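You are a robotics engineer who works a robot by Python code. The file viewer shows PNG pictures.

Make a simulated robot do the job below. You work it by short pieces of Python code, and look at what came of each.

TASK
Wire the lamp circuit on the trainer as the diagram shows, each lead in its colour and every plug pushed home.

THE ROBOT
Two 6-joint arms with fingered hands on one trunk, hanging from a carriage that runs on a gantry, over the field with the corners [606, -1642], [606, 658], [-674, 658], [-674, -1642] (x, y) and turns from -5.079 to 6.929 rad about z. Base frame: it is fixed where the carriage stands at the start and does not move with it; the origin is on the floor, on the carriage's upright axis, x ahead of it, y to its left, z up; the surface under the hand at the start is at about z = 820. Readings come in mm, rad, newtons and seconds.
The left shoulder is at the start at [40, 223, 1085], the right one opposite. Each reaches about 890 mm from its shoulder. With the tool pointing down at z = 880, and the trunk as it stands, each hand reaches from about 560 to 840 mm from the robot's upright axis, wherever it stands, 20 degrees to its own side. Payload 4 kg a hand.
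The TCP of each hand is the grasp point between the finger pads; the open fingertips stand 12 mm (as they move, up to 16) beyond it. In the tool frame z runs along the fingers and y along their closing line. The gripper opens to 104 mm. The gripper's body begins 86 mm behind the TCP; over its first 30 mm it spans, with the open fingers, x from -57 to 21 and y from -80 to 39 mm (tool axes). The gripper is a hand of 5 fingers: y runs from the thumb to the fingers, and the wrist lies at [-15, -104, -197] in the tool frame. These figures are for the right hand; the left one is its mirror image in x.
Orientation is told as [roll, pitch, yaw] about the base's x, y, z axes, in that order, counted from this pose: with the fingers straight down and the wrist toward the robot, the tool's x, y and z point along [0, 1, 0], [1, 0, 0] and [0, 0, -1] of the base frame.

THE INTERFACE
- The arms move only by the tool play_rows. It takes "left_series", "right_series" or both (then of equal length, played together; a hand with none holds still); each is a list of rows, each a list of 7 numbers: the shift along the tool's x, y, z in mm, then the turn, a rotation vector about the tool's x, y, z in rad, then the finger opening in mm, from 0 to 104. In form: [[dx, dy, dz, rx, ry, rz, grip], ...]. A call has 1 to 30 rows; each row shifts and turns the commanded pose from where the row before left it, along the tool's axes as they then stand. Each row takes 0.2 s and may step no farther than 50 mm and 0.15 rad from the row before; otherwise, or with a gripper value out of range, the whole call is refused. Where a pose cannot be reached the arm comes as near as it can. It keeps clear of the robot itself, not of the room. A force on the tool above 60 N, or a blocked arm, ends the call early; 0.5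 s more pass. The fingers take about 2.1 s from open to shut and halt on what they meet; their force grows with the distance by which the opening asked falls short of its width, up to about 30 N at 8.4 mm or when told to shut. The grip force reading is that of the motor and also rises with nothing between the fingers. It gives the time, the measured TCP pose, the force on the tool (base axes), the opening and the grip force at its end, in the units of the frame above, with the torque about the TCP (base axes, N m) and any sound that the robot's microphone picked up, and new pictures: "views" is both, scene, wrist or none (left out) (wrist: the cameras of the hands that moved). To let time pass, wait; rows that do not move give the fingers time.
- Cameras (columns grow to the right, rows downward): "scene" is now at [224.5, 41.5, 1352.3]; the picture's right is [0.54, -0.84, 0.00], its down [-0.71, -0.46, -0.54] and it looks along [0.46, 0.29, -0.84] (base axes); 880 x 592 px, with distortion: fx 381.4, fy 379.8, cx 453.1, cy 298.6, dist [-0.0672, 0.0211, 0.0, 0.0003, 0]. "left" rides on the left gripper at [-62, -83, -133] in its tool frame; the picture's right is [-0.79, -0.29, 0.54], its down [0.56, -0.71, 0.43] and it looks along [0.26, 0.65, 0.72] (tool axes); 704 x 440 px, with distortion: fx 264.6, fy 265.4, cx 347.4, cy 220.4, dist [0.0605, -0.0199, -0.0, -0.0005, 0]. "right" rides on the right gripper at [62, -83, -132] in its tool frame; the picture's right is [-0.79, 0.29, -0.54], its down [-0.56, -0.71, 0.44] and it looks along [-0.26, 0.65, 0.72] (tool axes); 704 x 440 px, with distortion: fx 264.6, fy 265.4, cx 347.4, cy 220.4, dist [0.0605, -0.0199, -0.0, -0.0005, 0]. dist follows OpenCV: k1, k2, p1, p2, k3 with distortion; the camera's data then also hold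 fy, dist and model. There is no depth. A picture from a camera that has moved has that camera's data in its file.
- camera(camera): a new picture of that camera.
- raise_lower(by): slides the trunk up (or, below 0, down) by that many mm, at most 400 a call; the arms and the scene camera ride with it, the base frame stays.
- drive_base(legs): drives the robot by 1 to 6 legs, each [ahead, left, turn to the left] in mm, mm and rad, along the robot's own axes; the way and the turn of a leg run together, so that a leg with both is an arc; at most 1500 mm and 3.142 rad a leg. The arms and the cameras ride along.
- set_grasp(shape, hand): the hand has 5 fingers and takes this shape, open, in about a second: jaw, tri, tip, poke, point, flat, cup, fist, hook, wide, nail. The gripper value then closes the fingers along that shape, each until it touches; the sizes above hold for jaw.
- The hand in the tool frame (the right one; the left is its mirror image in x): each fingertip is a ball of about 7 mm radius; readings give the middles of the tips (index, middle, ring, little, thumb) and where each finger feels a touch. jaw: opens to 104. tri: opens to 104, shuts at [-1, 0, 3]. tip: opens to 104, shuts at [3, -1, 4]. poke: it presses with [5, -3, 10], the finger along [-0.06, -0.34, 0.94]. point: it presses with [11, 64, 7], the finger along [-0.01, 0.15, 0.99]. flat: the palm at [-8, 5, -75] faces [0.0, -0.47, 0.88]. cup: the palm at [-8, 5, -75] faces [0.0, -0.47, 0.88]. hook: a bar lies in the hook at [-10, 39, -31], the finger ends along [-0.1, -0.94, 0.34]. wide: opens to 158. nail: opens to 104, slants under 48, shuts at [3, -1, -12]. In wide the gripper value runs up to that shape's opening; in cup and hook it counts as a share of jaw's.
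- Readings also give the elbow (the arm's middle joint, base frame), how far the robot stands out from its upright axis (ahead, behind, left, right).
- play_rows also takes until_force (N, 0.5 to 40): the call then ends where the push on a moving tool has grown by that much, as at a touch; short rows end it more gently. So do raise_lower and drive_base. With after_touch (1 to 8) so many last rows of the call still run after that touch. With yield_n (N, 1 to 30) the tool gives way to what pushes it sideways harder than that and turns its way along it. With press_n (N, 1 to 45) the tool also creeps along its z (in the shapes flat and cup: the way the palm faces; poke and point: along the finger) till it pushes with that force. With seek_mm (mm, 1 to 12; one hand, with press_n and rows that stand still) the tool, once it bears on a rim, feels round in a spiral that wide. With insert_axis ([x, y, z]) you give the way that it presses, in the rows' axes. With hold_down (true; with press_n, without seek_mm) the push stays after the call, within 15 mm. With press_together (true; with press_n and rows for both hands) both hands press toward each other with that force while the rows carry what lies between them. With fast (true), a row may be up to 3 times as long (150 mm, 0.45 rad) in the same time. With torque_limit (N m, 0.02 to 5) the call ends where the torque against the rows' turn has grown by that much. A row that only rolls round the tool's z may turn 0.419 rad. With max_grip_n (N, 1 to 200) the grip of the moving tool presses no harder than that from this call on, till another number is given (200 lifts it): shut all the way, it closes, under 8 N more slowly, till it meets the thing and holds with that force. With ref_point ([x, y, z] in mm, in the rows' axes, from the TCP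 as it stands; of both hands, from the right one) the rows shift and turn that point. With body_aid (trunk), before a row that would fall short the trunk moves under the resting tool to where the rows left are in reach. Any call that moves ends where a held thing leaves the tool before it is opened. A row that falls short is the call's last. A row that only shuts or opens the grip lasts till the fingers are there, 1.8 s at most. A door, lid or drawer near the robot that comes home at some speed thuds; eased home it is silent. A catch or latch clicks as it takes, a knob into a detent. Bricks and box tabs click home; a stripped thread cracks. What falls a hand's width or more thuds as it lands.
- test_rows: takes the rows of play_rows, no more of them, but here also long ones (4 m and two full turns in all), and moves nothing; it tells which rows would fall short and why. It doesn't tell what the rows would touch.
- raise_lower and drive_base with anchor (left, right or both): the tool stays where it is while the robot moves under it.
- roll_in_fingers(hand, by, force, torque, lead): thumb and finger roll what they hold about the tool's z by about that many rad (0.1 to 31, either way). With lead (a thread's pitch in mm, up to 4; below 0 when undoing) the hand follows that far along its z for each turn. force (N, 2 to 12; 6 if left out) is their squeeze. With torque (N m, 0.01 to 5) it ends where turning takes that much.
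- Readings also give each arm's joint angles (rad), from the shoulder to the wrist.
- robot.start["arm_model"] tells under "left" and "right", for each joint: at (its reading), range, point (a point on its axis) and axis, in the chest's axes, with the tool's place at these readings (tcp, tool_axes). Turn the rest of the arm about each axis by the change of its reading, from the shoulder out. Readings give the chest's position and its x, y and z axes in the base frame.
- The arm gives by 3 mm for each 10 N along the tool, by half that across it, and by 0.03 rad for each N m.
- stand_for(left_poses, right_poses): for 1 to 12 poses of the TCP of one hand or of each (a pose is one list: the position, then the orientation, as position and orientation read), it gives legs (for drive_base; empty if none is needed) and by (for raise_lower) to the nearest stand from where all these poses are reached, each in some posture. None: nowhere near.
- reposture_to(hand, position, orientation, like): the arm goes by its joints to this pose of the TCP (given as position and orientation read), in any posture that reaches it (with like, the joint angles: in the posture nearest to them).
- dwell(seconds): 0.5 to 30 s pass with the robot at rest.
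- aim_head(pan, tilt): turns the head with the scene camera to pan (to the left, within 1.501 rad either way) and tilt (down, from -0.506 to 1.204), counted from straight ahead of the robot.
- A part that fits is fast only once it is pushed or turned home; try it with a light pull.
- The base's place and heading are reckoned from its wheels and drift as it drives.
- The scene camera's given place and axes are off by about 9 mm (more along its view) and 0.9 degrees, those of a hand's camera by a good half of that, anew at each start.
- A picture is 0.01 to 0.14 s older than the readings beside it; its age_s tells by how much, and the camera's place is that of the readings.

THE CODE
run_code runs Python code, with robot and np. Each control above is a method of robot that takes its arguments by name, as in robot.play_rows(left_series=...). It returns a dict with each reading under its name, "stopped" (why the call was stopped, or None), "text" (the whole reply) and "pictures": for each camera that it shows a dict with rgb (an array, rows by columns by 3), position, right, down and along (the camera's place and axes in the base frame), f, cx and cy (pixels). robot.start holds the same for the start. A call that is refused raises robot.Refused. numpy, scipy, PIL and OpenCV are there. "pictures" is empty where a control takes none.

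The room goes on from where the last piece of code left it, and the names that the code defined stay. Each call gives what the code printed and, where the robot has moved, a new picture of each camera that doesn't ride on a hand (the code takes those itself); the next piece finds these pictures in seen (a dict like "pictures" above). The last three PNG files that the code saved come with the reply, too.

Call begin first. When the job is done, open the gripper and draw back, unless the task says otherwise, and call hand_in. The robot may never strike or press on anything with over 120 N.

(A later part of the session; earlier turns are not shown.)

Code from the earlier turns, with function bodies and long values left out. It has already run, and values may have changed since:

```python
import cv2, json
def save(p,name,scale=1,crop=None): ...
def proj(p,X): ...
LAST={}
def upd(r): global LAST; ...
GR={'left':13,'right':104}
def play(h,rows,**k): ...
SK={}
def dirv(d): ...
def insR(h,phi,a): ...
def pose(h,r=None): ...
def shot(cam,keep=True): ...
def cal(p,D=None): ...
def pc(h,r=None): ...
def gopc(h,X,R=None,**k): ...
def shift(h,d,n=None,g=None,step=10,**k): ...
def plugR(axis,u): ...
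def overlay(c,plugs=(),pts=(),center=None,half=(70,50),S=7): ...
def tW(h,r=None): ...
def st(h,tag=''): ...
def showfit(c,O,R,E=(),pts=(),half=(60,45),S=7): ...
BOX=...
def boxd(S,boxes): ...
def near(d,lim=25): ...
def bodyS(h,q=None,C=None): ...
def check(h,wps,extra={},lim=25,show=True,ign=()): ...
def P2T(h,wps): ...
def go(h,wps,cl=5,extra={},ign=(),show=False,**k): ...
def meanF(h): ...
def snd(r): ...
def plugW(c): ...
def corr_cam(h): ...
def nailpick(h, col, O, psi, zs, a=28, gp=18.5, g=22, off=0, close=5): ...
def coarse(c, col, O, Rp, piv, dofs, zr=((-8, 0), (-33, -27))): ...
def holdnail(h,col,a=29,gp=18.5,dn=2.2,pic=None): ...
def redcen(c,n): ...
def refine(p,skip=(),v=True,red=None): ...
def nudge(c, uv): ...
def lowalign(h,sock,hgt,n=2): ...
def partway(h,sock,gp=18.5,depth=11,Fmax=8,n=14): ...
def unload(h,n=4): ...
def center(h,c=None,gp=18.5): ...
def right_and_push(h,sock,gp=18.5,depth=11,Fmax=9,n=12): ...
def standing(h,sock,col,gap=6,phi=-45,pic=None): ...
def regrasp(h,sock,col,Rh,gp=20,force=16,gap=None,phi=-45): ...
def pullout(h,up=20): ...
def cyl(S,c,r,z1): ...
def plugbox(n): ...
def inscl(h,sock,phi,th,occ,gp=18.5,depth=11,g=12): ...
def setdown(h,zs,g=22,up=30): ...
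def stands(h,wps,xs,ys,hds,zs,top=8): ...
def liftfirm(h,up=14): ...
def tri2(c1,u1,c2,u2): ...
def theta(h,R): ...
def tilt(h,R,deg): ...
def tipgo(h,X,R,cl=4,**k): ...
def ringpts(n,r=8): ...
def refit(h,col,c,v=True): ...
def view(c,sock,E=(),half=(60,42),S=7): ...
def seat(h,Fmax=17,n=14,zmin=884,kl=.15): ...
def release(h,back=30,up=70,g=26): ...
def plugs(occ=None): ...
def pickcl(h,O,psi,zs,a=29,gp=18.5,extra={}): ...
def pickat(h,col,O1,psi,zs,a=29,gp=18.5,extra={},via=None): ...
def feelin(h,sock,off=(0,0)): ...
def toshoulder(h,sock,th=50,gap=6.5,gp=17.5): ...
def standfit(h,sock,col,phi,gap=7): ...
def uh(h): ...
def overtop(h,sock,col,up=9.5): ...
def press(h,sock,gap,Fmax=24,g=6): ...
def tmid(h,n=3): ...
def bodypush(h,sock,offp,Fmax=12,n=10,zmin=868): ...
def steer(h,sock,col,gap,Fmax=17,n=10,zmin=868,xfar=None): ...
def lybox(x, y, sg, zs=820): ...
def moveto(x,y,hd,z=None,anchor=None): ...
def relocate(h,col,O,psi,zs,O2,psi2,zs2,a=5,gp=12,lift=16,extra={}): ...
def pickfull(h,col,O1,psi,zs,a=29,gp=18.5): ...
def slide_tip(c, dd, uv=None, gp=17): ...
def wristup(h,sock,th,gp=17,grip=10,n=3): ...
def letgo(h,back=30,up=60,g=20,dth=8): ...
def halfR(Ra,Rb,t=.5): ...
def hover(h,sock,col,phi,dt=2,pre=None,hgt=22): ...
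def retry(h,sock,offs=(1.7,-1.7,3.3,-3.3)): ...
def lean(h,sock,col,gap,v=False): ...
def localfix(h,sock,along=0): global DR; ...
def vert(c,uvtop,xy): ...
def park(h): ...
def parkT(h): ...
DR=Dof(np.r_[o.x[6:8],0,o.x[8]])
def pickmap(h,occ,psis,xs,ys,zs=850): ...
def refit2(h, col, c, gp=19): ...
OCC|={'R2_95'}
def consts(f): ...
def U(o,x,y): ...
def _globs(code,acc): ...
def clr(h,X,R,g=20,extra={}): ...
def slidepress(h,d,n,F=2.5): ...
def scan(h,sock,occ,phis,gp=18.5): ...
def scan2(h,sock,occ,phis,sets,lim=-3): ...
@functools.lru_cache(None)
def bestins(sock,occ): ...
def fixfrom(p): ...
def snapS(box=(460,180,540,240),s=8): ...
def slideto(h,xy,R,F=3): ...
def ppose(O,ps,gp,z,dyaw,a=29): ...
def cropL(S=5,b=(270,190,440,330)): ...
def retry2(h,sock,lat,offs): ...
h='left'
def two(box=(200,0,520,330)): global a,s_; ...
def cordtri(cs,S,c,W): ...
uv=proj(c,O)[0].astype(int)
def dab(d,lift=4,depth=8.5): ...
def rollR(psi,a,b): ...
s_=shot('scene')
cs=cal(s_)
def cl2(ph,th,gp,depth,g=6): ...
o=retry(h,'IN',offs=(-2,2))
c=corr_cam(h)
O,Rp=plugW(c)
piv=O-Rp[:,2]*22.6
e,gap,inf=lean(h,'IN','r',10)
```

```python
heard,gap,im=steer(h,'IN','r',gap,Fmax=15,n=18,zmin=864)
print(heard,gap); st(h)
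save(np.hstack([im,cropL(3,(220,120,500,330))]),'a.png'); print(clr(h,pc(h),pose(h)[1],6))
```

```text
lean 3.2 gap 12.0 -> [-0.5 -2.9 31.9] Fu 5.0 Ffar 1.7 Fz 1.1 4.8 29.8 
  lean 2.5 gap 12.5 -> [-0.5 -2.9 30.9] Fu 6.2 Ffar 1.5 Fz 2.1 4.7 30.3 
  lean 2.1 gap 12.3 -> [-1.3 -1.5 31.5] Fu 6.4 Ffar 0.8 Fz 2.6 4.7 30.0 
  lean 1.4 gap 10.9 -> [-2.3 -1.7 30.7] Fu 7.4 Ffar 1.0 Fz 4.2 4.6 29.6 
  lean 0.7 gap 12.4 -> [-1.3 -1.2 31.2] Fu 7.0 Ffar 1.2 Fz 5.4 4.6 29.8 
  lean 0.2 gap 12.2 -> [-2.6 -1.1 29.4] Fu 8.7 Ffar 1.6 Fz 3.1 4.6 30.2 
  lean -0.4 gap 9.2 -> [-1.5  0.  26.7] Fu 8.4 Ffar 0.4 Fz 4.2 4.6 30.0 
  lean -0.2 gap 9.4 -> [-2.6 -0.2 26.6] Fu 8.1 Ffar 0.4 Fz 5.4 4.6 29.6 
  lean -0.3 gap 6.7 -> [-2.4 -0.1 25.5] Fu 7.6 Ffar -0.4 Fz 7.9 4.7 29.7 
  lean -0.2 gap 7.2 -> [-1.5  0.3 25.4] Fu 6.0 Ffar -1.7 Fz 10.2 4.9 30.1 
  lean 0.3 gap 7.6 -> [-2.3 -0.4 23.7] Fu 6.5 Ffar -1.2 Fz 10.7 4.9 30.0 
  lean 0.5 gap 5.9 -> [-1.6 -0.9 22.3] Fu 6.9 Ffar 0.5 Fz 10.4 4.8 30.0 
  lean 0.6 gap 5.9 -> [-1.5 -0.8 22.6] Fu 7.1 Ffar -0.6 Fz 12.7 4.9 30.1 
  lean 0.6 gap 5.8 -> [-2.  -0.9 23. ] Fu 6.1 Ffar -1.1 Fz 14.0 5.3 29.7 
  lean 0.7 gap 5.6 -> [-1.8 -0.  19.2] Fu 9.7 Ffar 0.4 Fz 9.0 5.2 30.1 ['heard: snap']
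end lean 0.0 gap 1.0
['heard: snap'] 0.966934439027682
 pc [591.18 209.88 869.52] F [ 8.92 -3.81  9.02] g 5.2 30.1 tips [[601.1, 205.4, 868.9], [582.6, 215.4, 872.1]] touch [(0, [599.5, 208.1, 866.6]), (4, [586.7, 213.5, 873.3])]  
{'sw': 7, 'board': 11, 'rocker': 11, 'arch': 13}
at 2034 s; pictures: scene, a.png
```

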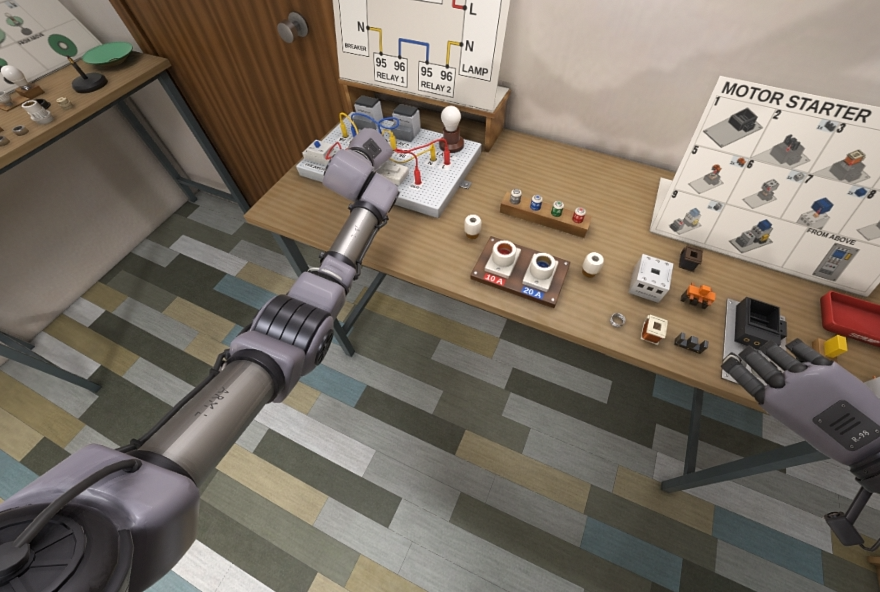

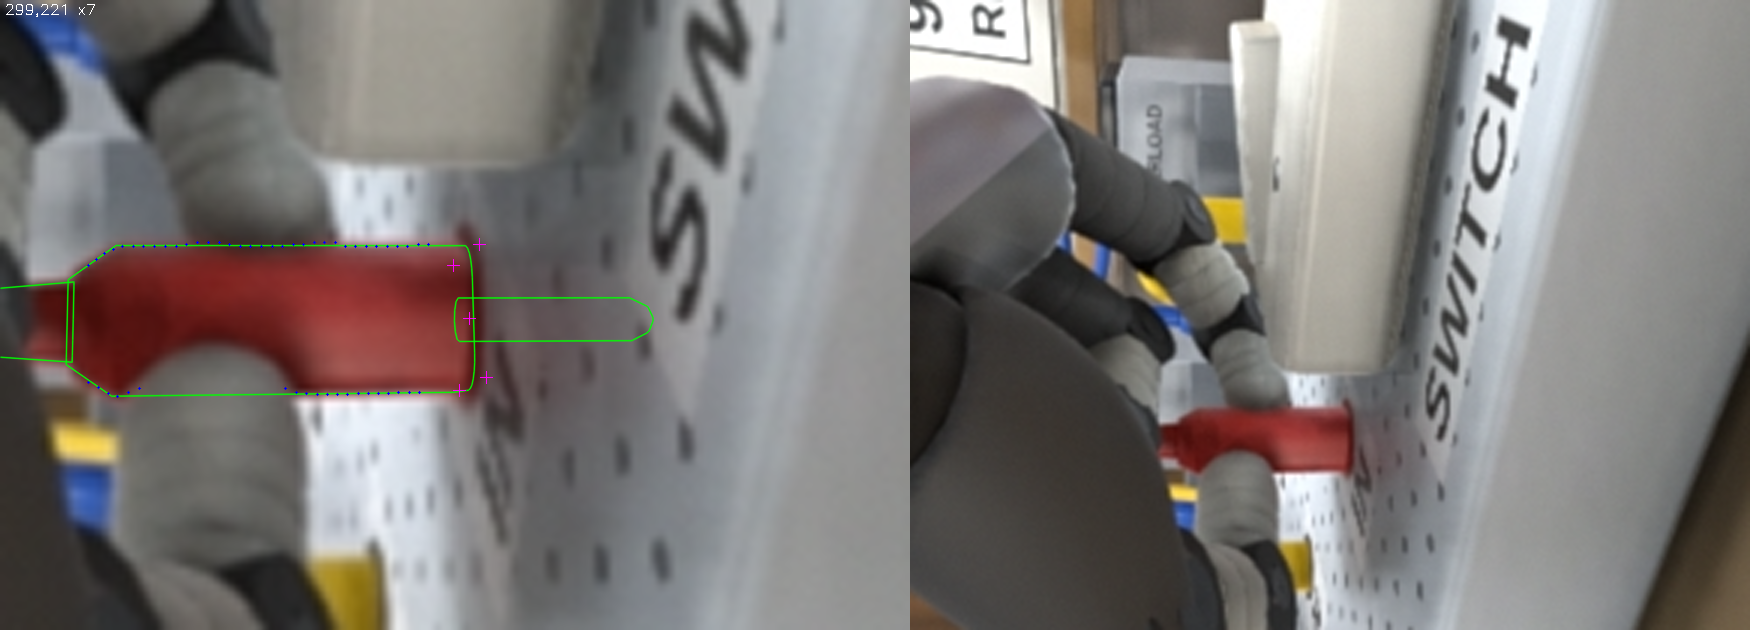

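```python
r=shift(h,[0,0,-1.5],n=2); print(snd(r)); F=meanF(h); e,gap,inf=lean(h,'IN','r',0); print(F,e,gap,pc(h))
save(showfit(inf[0],inf[1],inf[2],inf[3],ringpts('IN'),(65,45)),'a.png')
R=pose(h)[1]; bk=-np.cross([0,0,1],uh(h)); X=pc(h)+[.5,0,2]; u=uh(h)
for d,dth in [((0,0,0),0),((4,0,8),0),((8,0,14),2),((16,2,22),4),((26,6,30),6),((30,10,45),8),((30,14,70),8),((30,18,100),8)]:
    print(d,clr(h,X+bk*d[0]-u*d[1]+[0,0,d[2]],tilt(h,R,dth),17))
```

```text
[]
[ 7.45 -4.28 11.08] -0.012723773767945767 0.22753161855382587 [591.37 209.79 869.12]
(0, 0, 0) {'sw': 9, 'board': 12, 'arch': 12, 'rocker': 15}
(4, 0, 8) {'arch': 8, 'sw': 13, 'rocker': 19, 'board': 20}
(8, 0, 14) {'arch': 7, 'sw': 16, 'rocker': 22}
(16, 2, 22) {'arch': 3, 'rocker': 19, 'sw': 20}
(26, 6, 30) {'arch': -1, 'rocker': 21}
(30, 10, 45) {'arch': 7}
(30, 14, 70) {}
(30, 18, 100) {}
at 2035 s; pictures: scene, a.png
```

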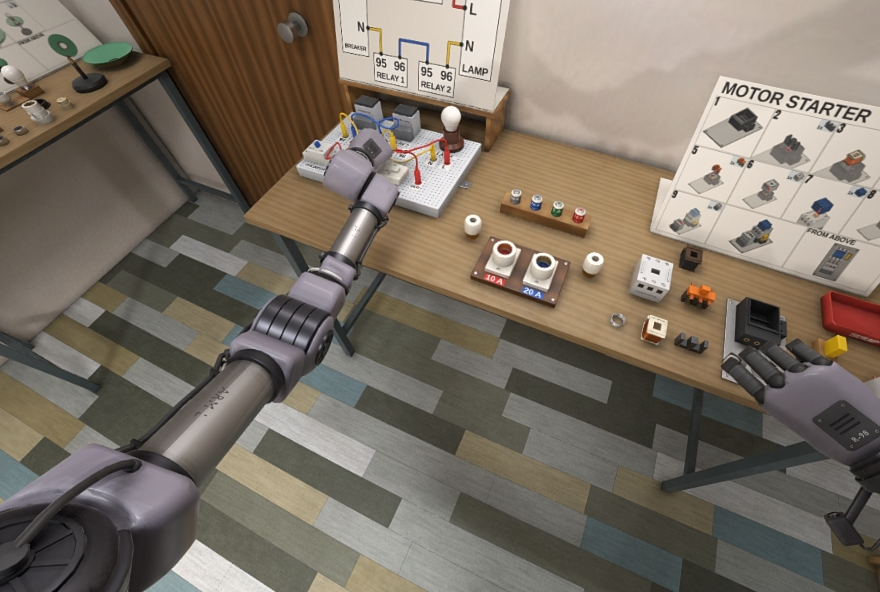

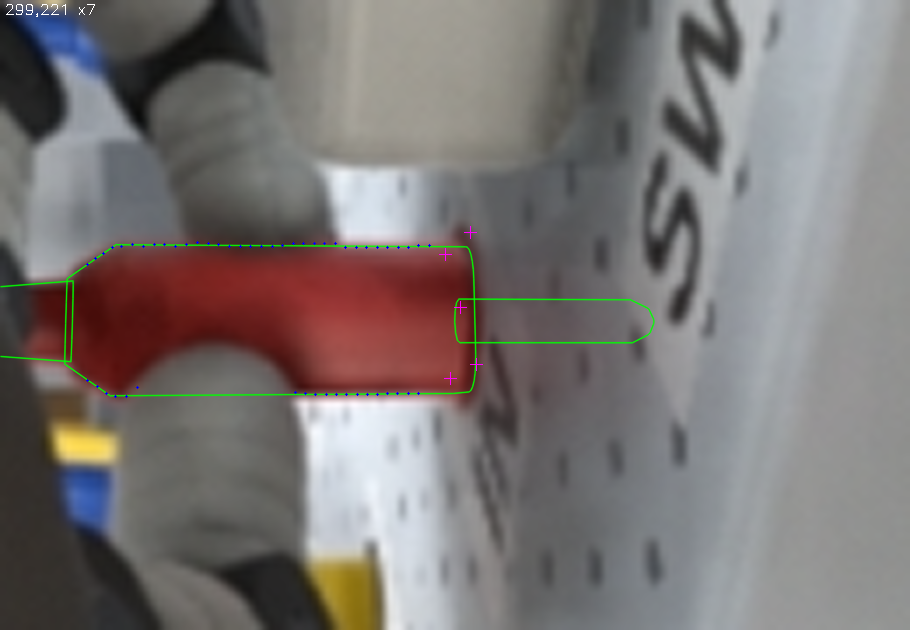

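```python
F=meanF(h); shift(h,np.clip(F*[.2,.2,.3],-3,3),n=2)
play(h,[[0,0,0,0,0,0,0]]*2,max_grip_n=6); F=meanF(h); st(h,'soft')
if np.linalg.norm(F[:2])>2: shift(h,np.r_[np.clip(F[:2]*.3,-2,2),0],n=2)
r=play(h,[[0,0,0,0,0,0,18]]*4); hd=snd(r); F=meanF(h); st(h,'open')
X=pc(h).copy(); X[2]=max(X[2],871); R=pose(h)[1]
for d,dth in [((3,0,9),0),((9,0,16),2),((17,4,23),4),((25,12,33),6),((29,18,50),8),((29,22,105),8)]:
    r=gopc(h,X+bk*d[0]-u*d[1]+[0,0,d[2]],tilt(h,R,dth),step=4,until_force=2.5); hd+=snd(r)
    print(pc(h),LAST[h+'_contact_force'],tW(h),r['stopped'],hd)
    if r['stopped']: break
OCC.add('IN')
upd(robot.dwell(seconds=.5)); two((280,70,480,276))
```

```text
soft pc [590.9  209.47 869.52] F [ 4.36 -2.95  8.7 ] g 6.5 6.0 tips [[600.8, 204.9, 868.8], [581.4, 216.4, 872.1]] touch [(0, [598.2, 206.4, 868.4]), (4, [585.2, 212.8, 872.6])]  
open pc [588.21 207.85 870.71] F [-1.83 -1.16  0.65] g 18.3 0.1 tips [[603.4, 201.8, 871.7], [572.7, 214.2, 869.9]] touch None  
STOP stopped in row 2 (left hand): the force on the tool changed by as much as was asked; the commanded pose now lies on the row's line, as far along as the tool got
[588.41 207.34 868.48] [0.0, -0.7, 0.5] None stopped in row 2 (left hand): the force on the tool changed by as much as was asked; the commanded pose now lies on the row's line, as far along as the tool got []
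at 2043 s; pictures: scene, a.png
```

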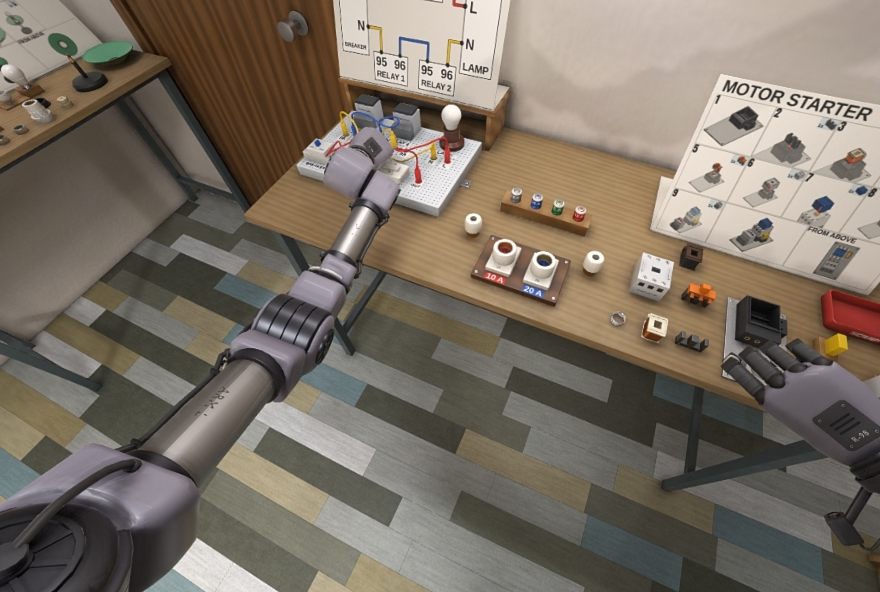

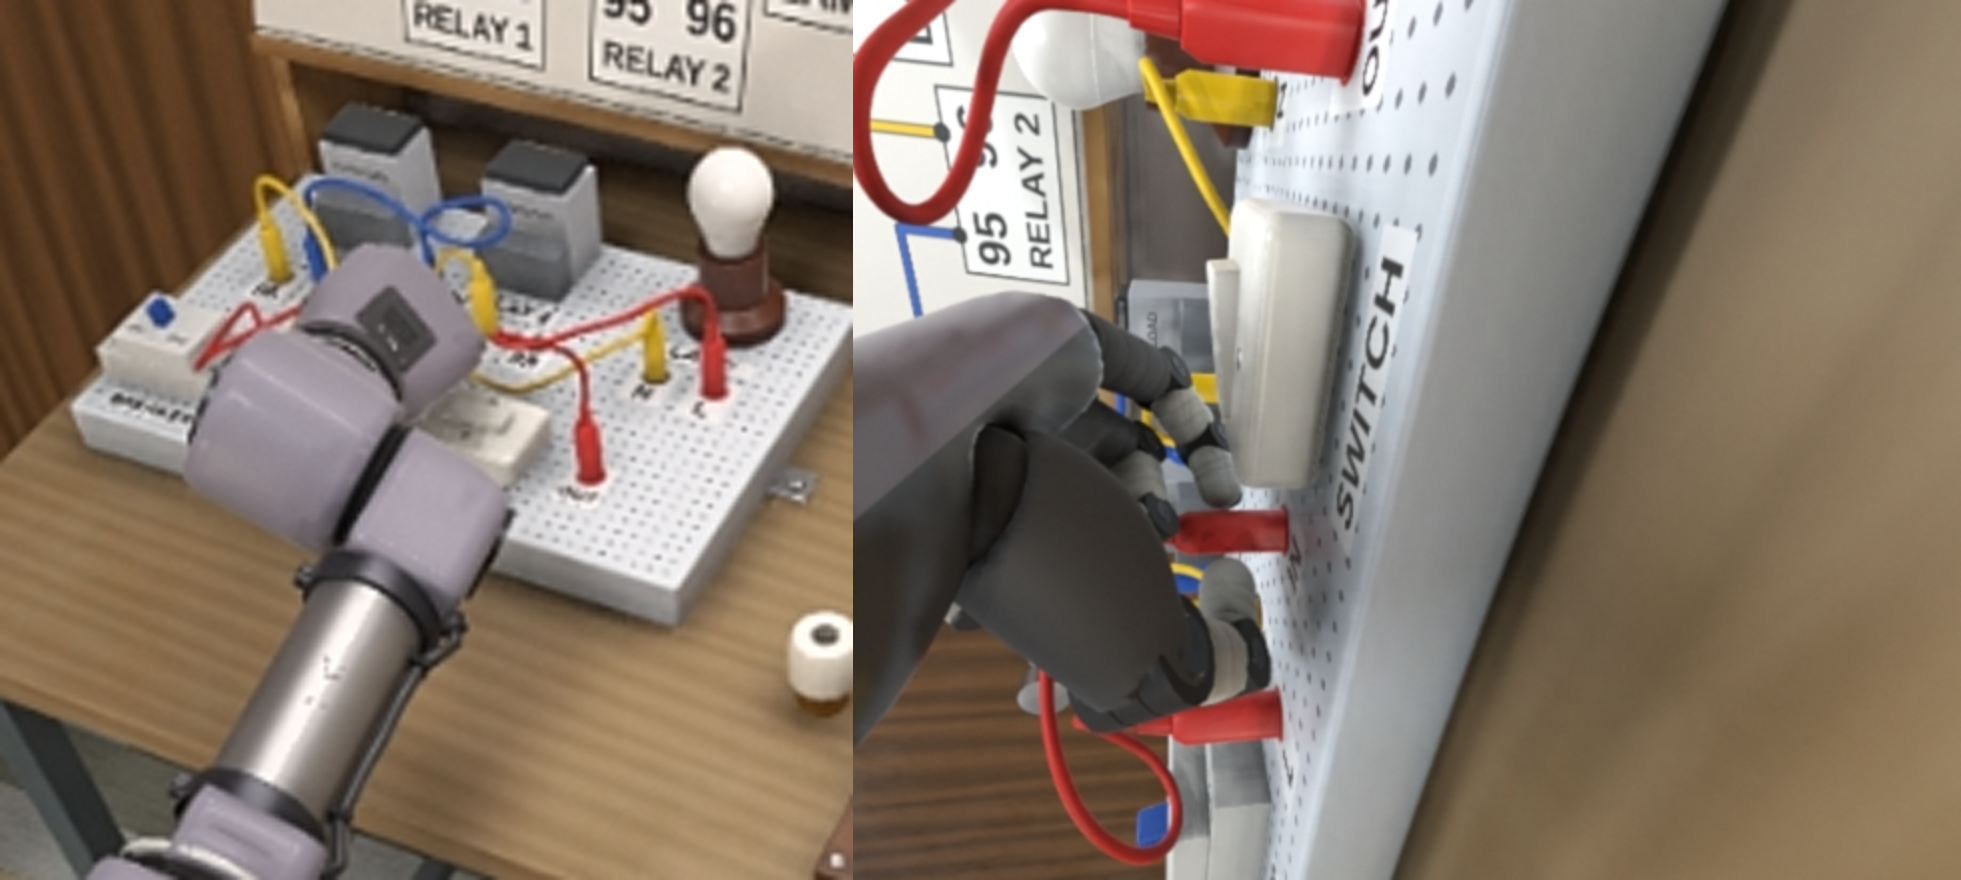

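```python
for d,dth in [((3,0,9),0),((9,0,16),2),((17,4,23),4),((25,12,33),6),((29,18,50),8),((29,22,105),8)]:
    r=gopc(h,X+bk*d[0]-u*d[1]+[0,0,d[2]],tilt(h,R,dth),step=4,until_force=3); hd+=snd(r)
    print(pc(h),LAST[h+'_contact_force'],tW(h),r['stopped'],hd)
    if r['stopped']: break
upd(robot.dwell(seconds=.5)); two((280,70,480,276))
```

```text
[584.38 205.53 880.44] [-0.5, -0.7, -0.4] None None []
[584.08 197.89 886.66] [0.8, -0.2, 0.5] None None []
[578.85 195.42 895.46] [0.3, -0.4, -0.8] None None []
[566.32 191.28 901.51] [1.1, -1.2, 0.3] None None []
[558.27 188.1  920.23] [0.1, 1.2, 0.0] None None []
[555.67 190.84 976.72] [-0.6, 0.2, -0.3] None None []
at 2054 s; pictures: scene, a.png
```

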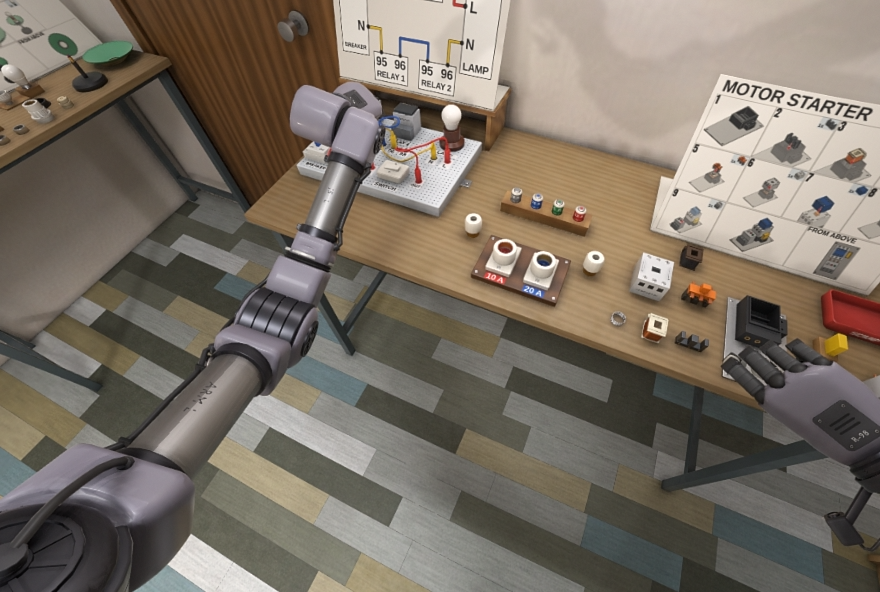

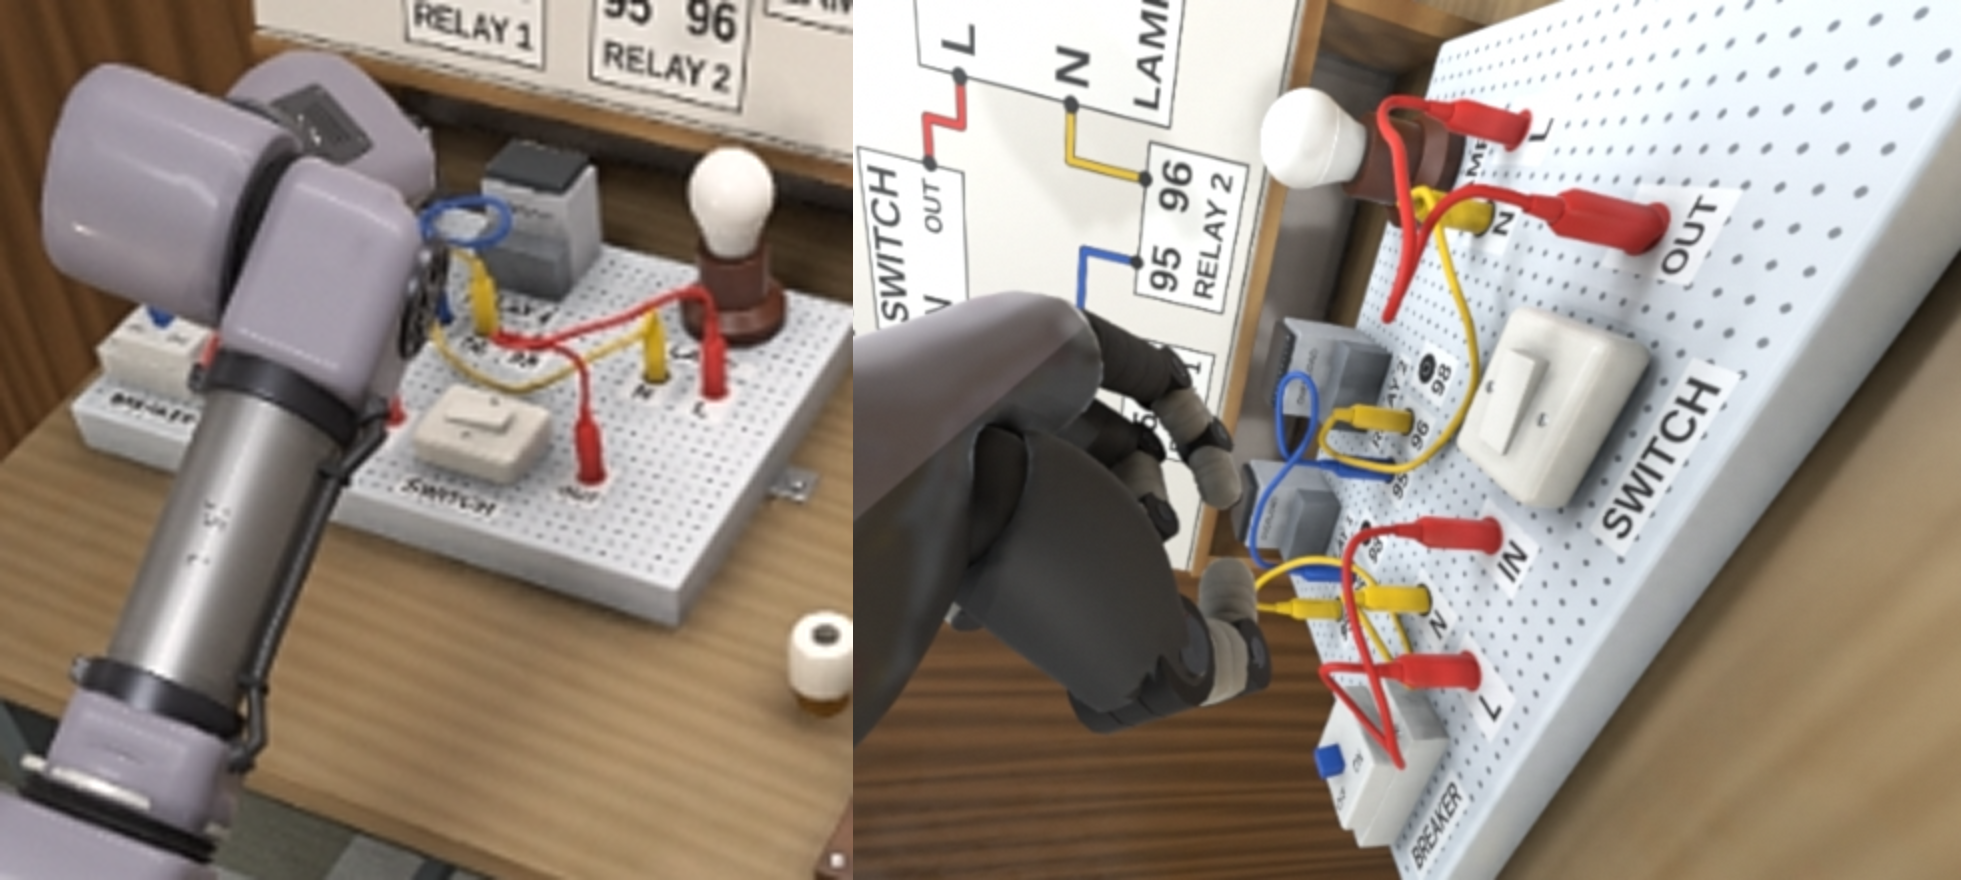

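```python
BOX['rloop']=(545,600,200,335,850,940)
VW=[]
def viewat(X,ph,th):
    go(h,P2T(h,[(X,insR(h,ph,th))]),cl=8,extra=plugs(),step=15); upd(robot.dwell(seconds=.5)); VW.append(shot(h))
for X,ph,th in [((640,330,985),-35,50),((650,170,1000),-40,52)]:
    print(check(h,P2T(h,[(X,insR(h,ph,th))]),plugs()))
for X,ph,th in [((610,320,980),-35,48),((620,160,995),-45,48)]:
    print(check(h,P2T(h,[(X,insR(h,ph,th))]),plugs()))
```

```text
BAD m0.00 e0.367 sv0.11 [ 1.5  0.6  0.   0.4 -0.6 -1.3] {}
(np.False_, np.float64(30.049651278447527))
BAD m0.55 e0.055 sv0.19 [ 1.2  0.4  0.6  0.3 -0.9 -0.9] {}
(np.False_, np.float64(33.70175602477051))
BAD m0.21 e0.248 sv0.01 [ 1.4  0.6  0.2  0.5 -0.6 -1.2] {}
(np.False_, np.float64(29.634251291187184))
ok  m0.81 e0.000 sv0.32 [ 1.1  0.5  0.8  0.4 -0.9 -1. ] {}
(np.True_, np.float64(35.48588152054467))
at 2054 s; pictures: none, as the robot has not moved
```

```python
go(h,P2T(h,[((490,190,1010),insR(h,-35,50))]),cl=8,extra=plugs(),step=15)
moveto(-100,-230,-10,1190); st(h)
viewat((645,335,985),-35,48)
viewat((650,170,1000),-45,48)
save(np.vstack([cv2.resize(np.asarray(p['rgb']),None,fx=1.8,fy=1.8,interpolation=cv2.INTER_CUBIC) for p in VW]),'a.png')
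```

```text
drive ok margin 9.00 {}
base [-100.75 -231.02 1189.5 ] -9.8 None
[-100.55 -230.92 1189.5 ]
 pc [ 608.35  237.78 1039.21] F [ 0.28  0.39 -0.24] g 18.2 0.0 tips [[622.5, 229.5, 1039.9], [594.0, 246.5, 1038.7]] touch None
at 2065 s; pictures: scene, a.png
```

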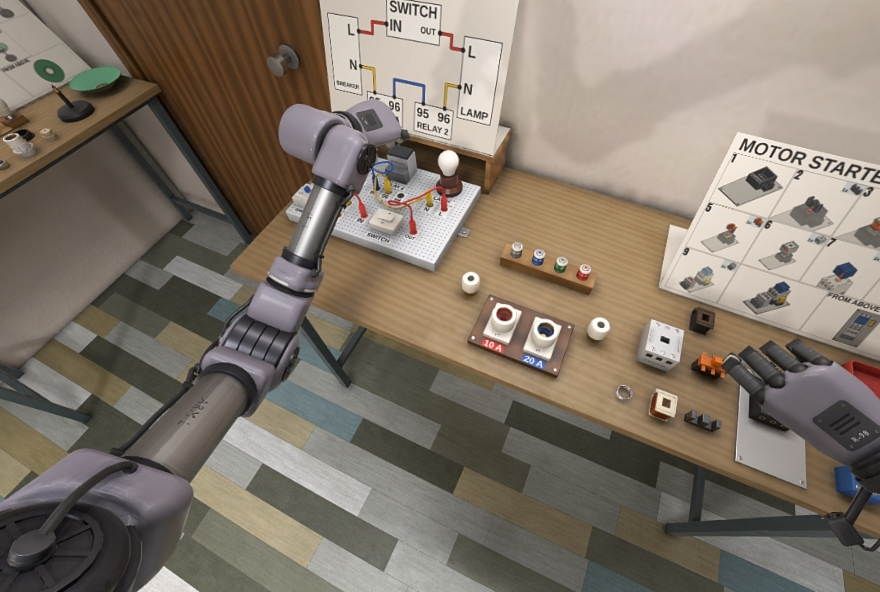

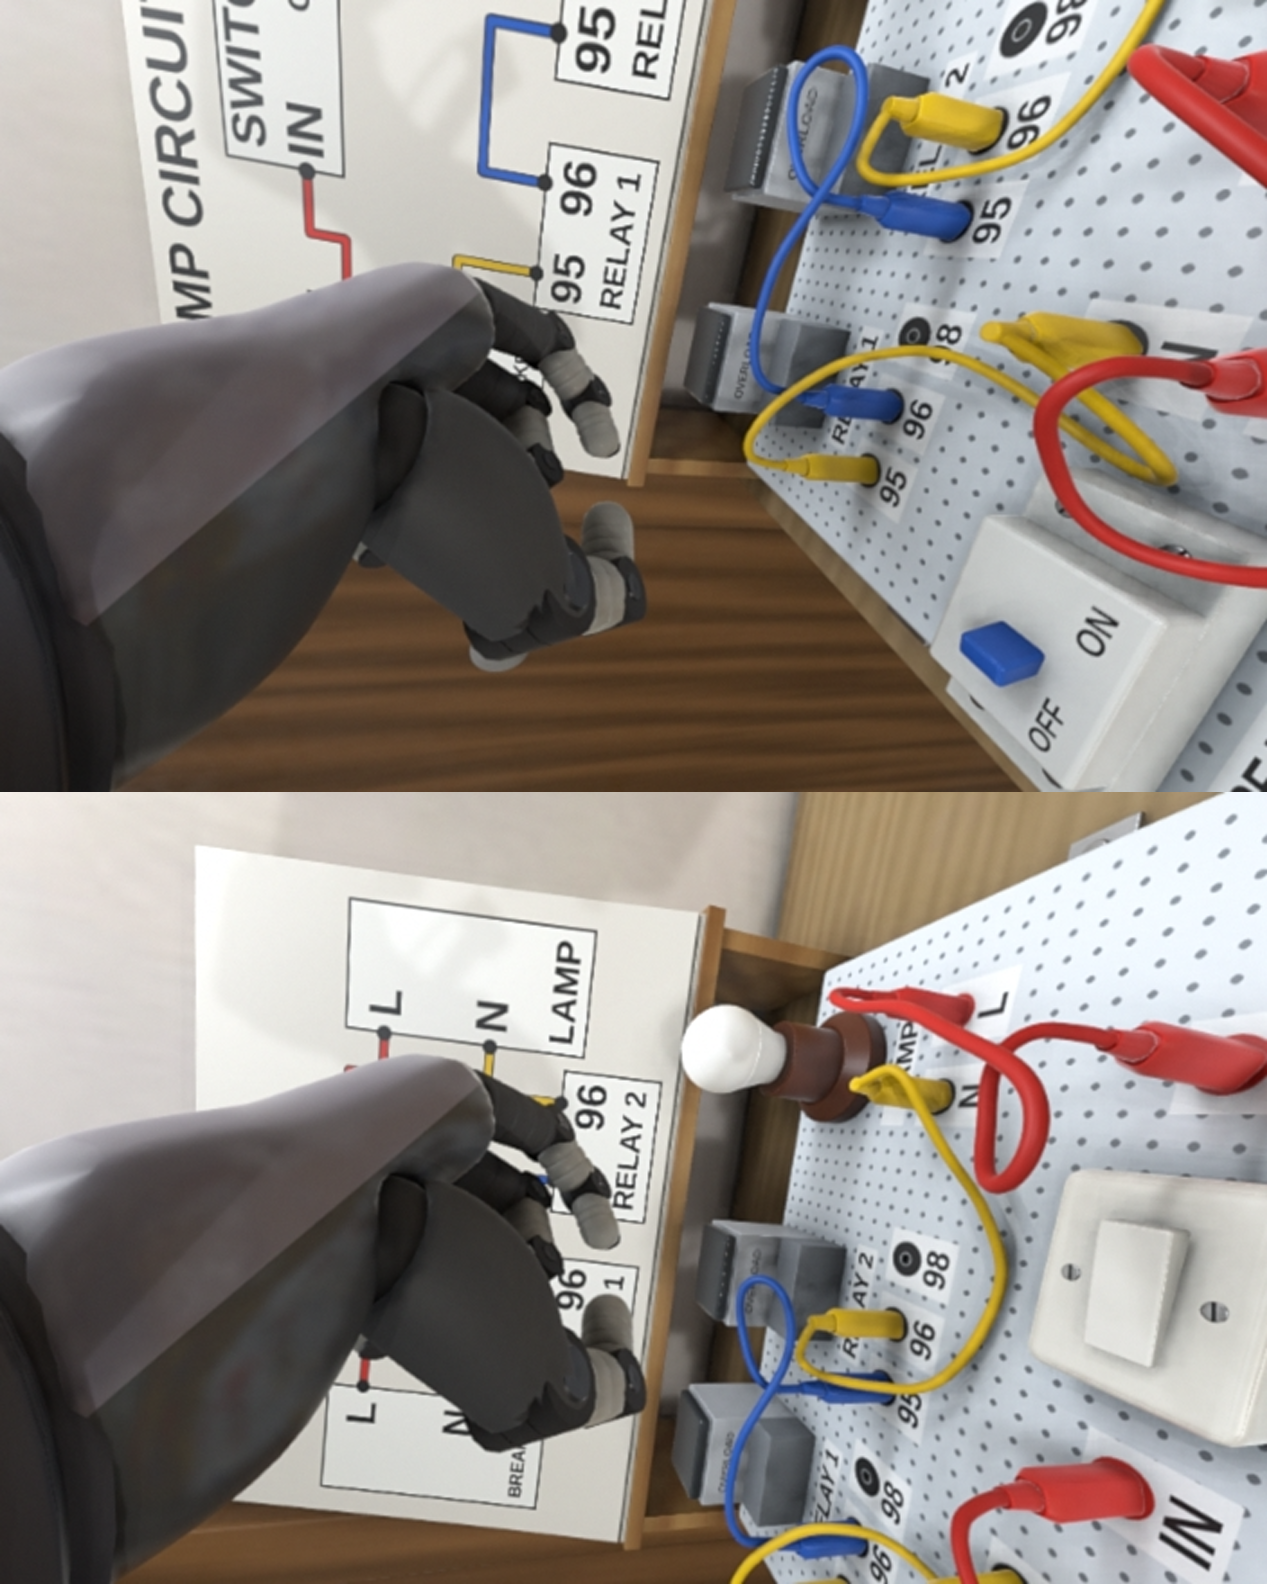

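```python
go(h,P2T(h,[((520,170,1000),insR(h,-50,40))]),cl=8,extra=plugs(),step=15)
try: viewat((505,215,915),-55,30)
except Exception as e: print(e)
tiles=[]
sel={'R1_95':0,'R1_96':0,'R2_95':0,'R2_96':0,'N':0,'LN':1,'LL':1,'IN':1,'OUT':-1,'L':-1}
CV=[refine(p,OCC) for p in VW]
for n,i in sel.items():
    c=CV[i]; im=overlay(c,[(SK[n].copy(),plugR((0,0,-1),dirv(-30)))],ringpts(n),SK[n]+[0,0,14],(48,36),4)
    im=np.ascontiguousarray(cv2.resize(im,(384,288))); cv2.putText(im,n,(5,280),0,.8,(0,0,0),2); tiles.append(im)
save(np.vstack([np.hstack(tiles[:5]),np.hstack(tiles[5:])]),'a.png')
save(cv2.resize(np.ascontiguousarray(np.rot90(np.asarray(VW[-1]['rgb'])[:,330:560],-1)),None,fx=4,fy=4,interpolation=cv2.INTER_CUBIC),'b.png')
```

```text
left 1 sockets; shift [-0.87  0.13  0.78] [-1.5 -5.1 -0.9] err 0.02
left 2 sockets; shift [0.17 0.3  0.19] [0.4 0.2 1.4] err 0.06
left no sockets
at 2070 s; pictures: scene, a.png, b.png
```

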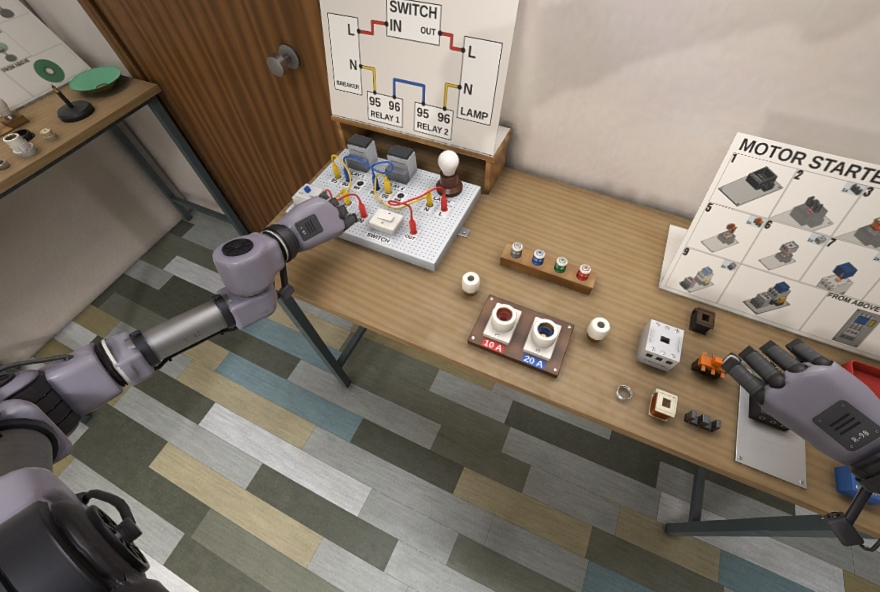

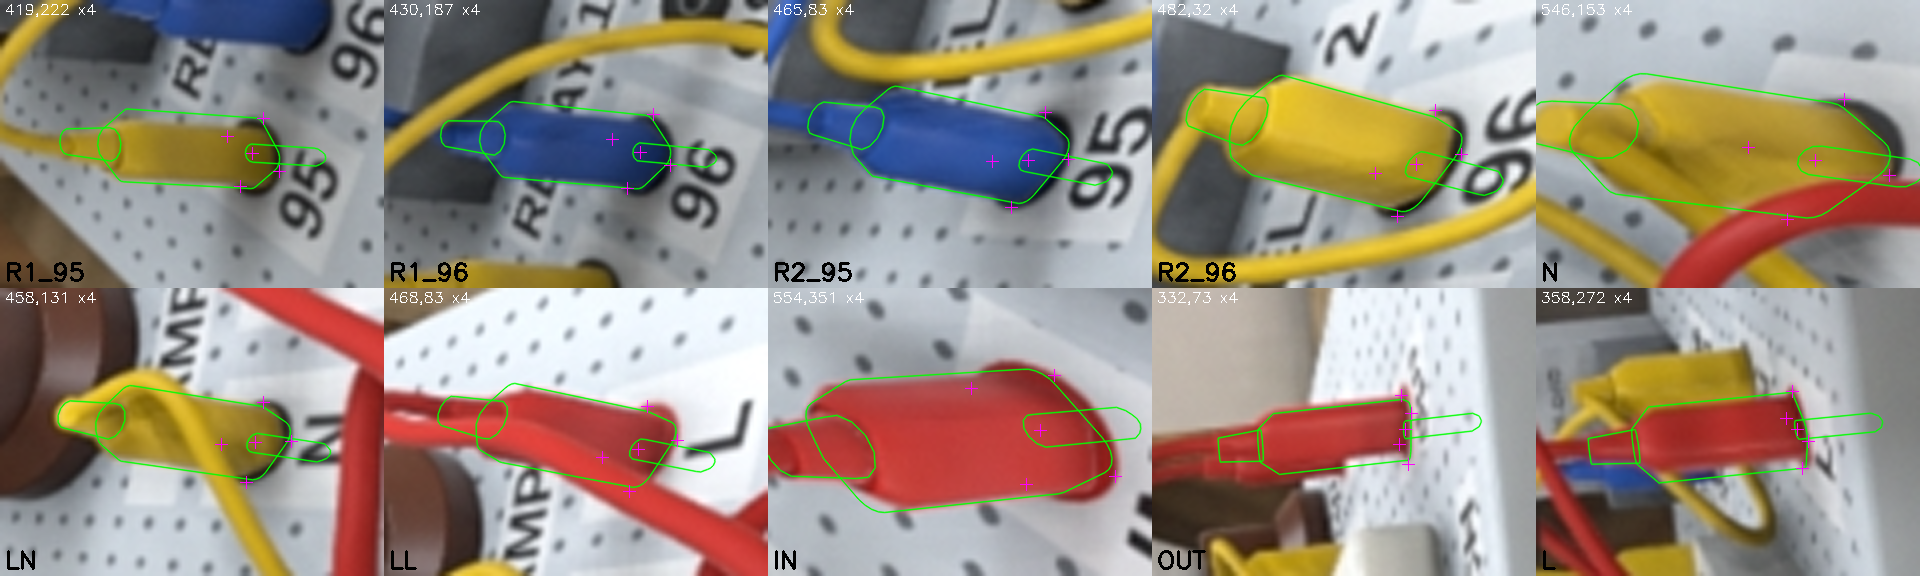

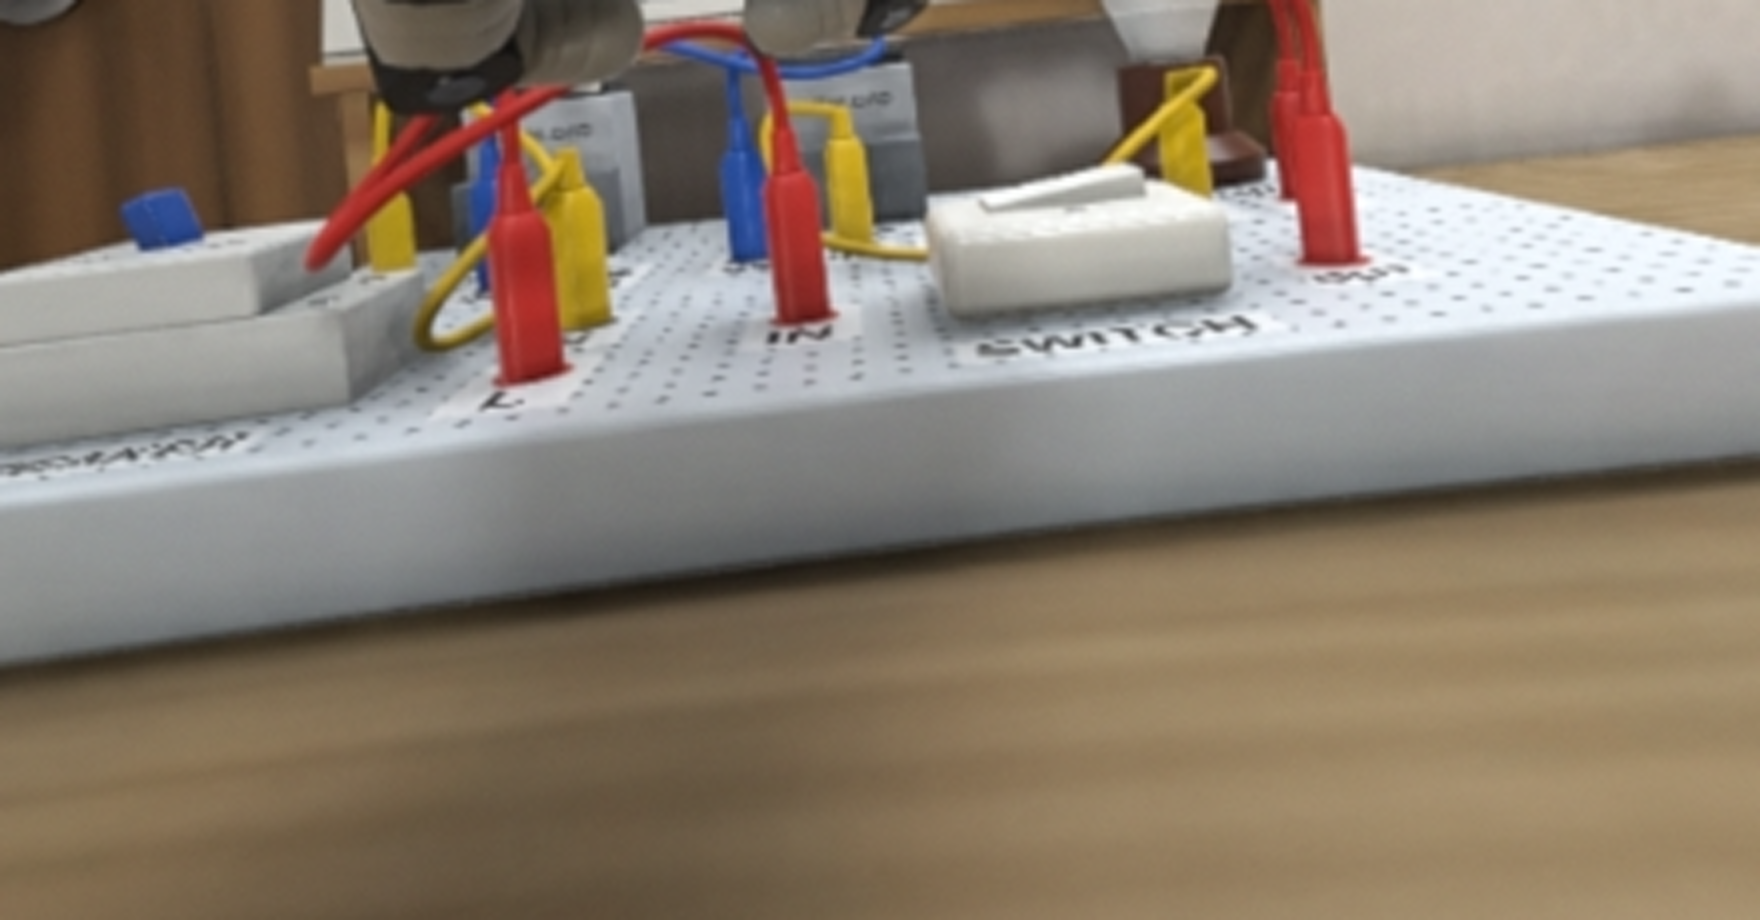

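```python
go(h,P2T(h,[((480,215,1000),insR(h,-45,45)),((440,260,1060),insR(h,-25,55))]),cl=8,extra=plugs(),step=15)
moveto(-200,-150,-10,1230)
for hh in ('left','right'):
    GR[hh]=70; play(hh,[[0,0,0,0,0,0,70]]*3); st(hh)
upd(robot.dwell(seconds=3)); print(snd(LAST))
for hh in ('left','right'): print(hh,near(boxd(bodyS(hh),{**BOX,**plugs()}),200))
s_=shot('scene')
save(np.hstack([np.asarray(robot.start['pictures']['scene']['rgb']),np.asarray(s_['rgb'])]),'a.png')
cs=cal(s_); uv=proj(cs,[660,200,900])[0].astype(int)
save(cv2.resize(np.asarray(s_['rgb'])[max(0,uv[1]-150):uv[1]+90,uv[0]-140:uv[0]+140],None,fx=4.5,fy=4.5,interpolation=cv2.INTER_CUBIC),'b.png')
```

```text
BAD m0.38 e0.396 sv0.02 [-0.2  1.3  2.1  0.5 -0.8  0.1] {'rloop': 21}
BAD m0.29 e0.572 sv0.04 [ 0.2  1.2  2.2  0.7 -1.4  0.2] {}
BAD m0.38 e0.396 sv0.02 [-0.2  1.3  2.1  0.5 -0.8  0.1] {'rloop': 21}
BAD m0.29 e0.572 sv0.04 [ 0.2  1.2  2.2  0.7 -1.4  0.2] {}
Traceback (most recent call last):
  File "code369", line 1, in <module>
    go(h,P2T(h,[((480,215,1000),insR(h,-45,45)),((440,260,1060),insR(h,-25,55))]),cl=8,extra=plugs(),step=15)
    ~~^^^^^^^^^^^^^^^^^^^^^^^^^^^^^^^^^^^^^^^^^^^^^^^^^^^^^^^^^^^^^^^^^^^^^^^^^^^^^^^^^^^^^^^^^^^^^^^^^^^^^^^
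  File "code45", line 13, in go
    check(h,wps,extra,ign=ign);raise RuntimeError('path not ok')
                               ^^^^^^^^^^^^^^^^^^^^^^^^^^^^^^^^^
RuntimeError: path not ok
at 2070 s; pictures: none, as the robot has not moved
```

```python
moveto(-240,-205,-10,1300)
for hh in ('left','right'):
    GR[hh]=70; play(hh,[[0,0,0,0,0,0,70]]*3); st(hh)
upd(robot.dwell(seconds=3)); print(snd(LAST))
for hh in ('left','right'): print(hh,near(boxd(bodyS(hh),{**BOX,**plugs()}),220))
s_=shot('scene')
save(np.hstack([np.asarray(robot.start['pictures']['scene']['rgb']),np.asarray(s_['rgb'])]),'a.png')
cs=cal(s_); uv=proj(cs,[660,200,900])[0].astype(int)
save(cv2.resize(np.asarray(s_['rgb'])[max(0,uv[1]-130):uv[1]+80,uv[0]-130:uv[0]+130],None,fx=5,fy=5,interpolation=cv2.INTER_CUBIC),'b.png')
```

```text
drive ok margin 9.00 {'l:rloop': 28}
base [-240.18 -205.83 1299.3 ] -10.2 None
[-240.48 -205.83 1299.3 ]
 pc [ 367.83  238.43 1027.65] F [0.15 0.2  0.17] g 70.0 0.1 tips [[403.8, 211.4, 1024.6], [353.2, 278.4, 1014.1]] touch None  
 pc [ 287.92 -459.25 1137.48] F [ 0.05 -0.01 -0.11] g 70.4 0.1 tips [[295.0, -414.4, 1143.8], [303.2, -494.2, 1114.4]] touch None  
[]
left {'rloop': 165, 'arch': 189, 'table': 197, 'arch2': 216, 'pL': 218}
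right {}
at 2080 s; pictures: scene, a.png, b.png
```

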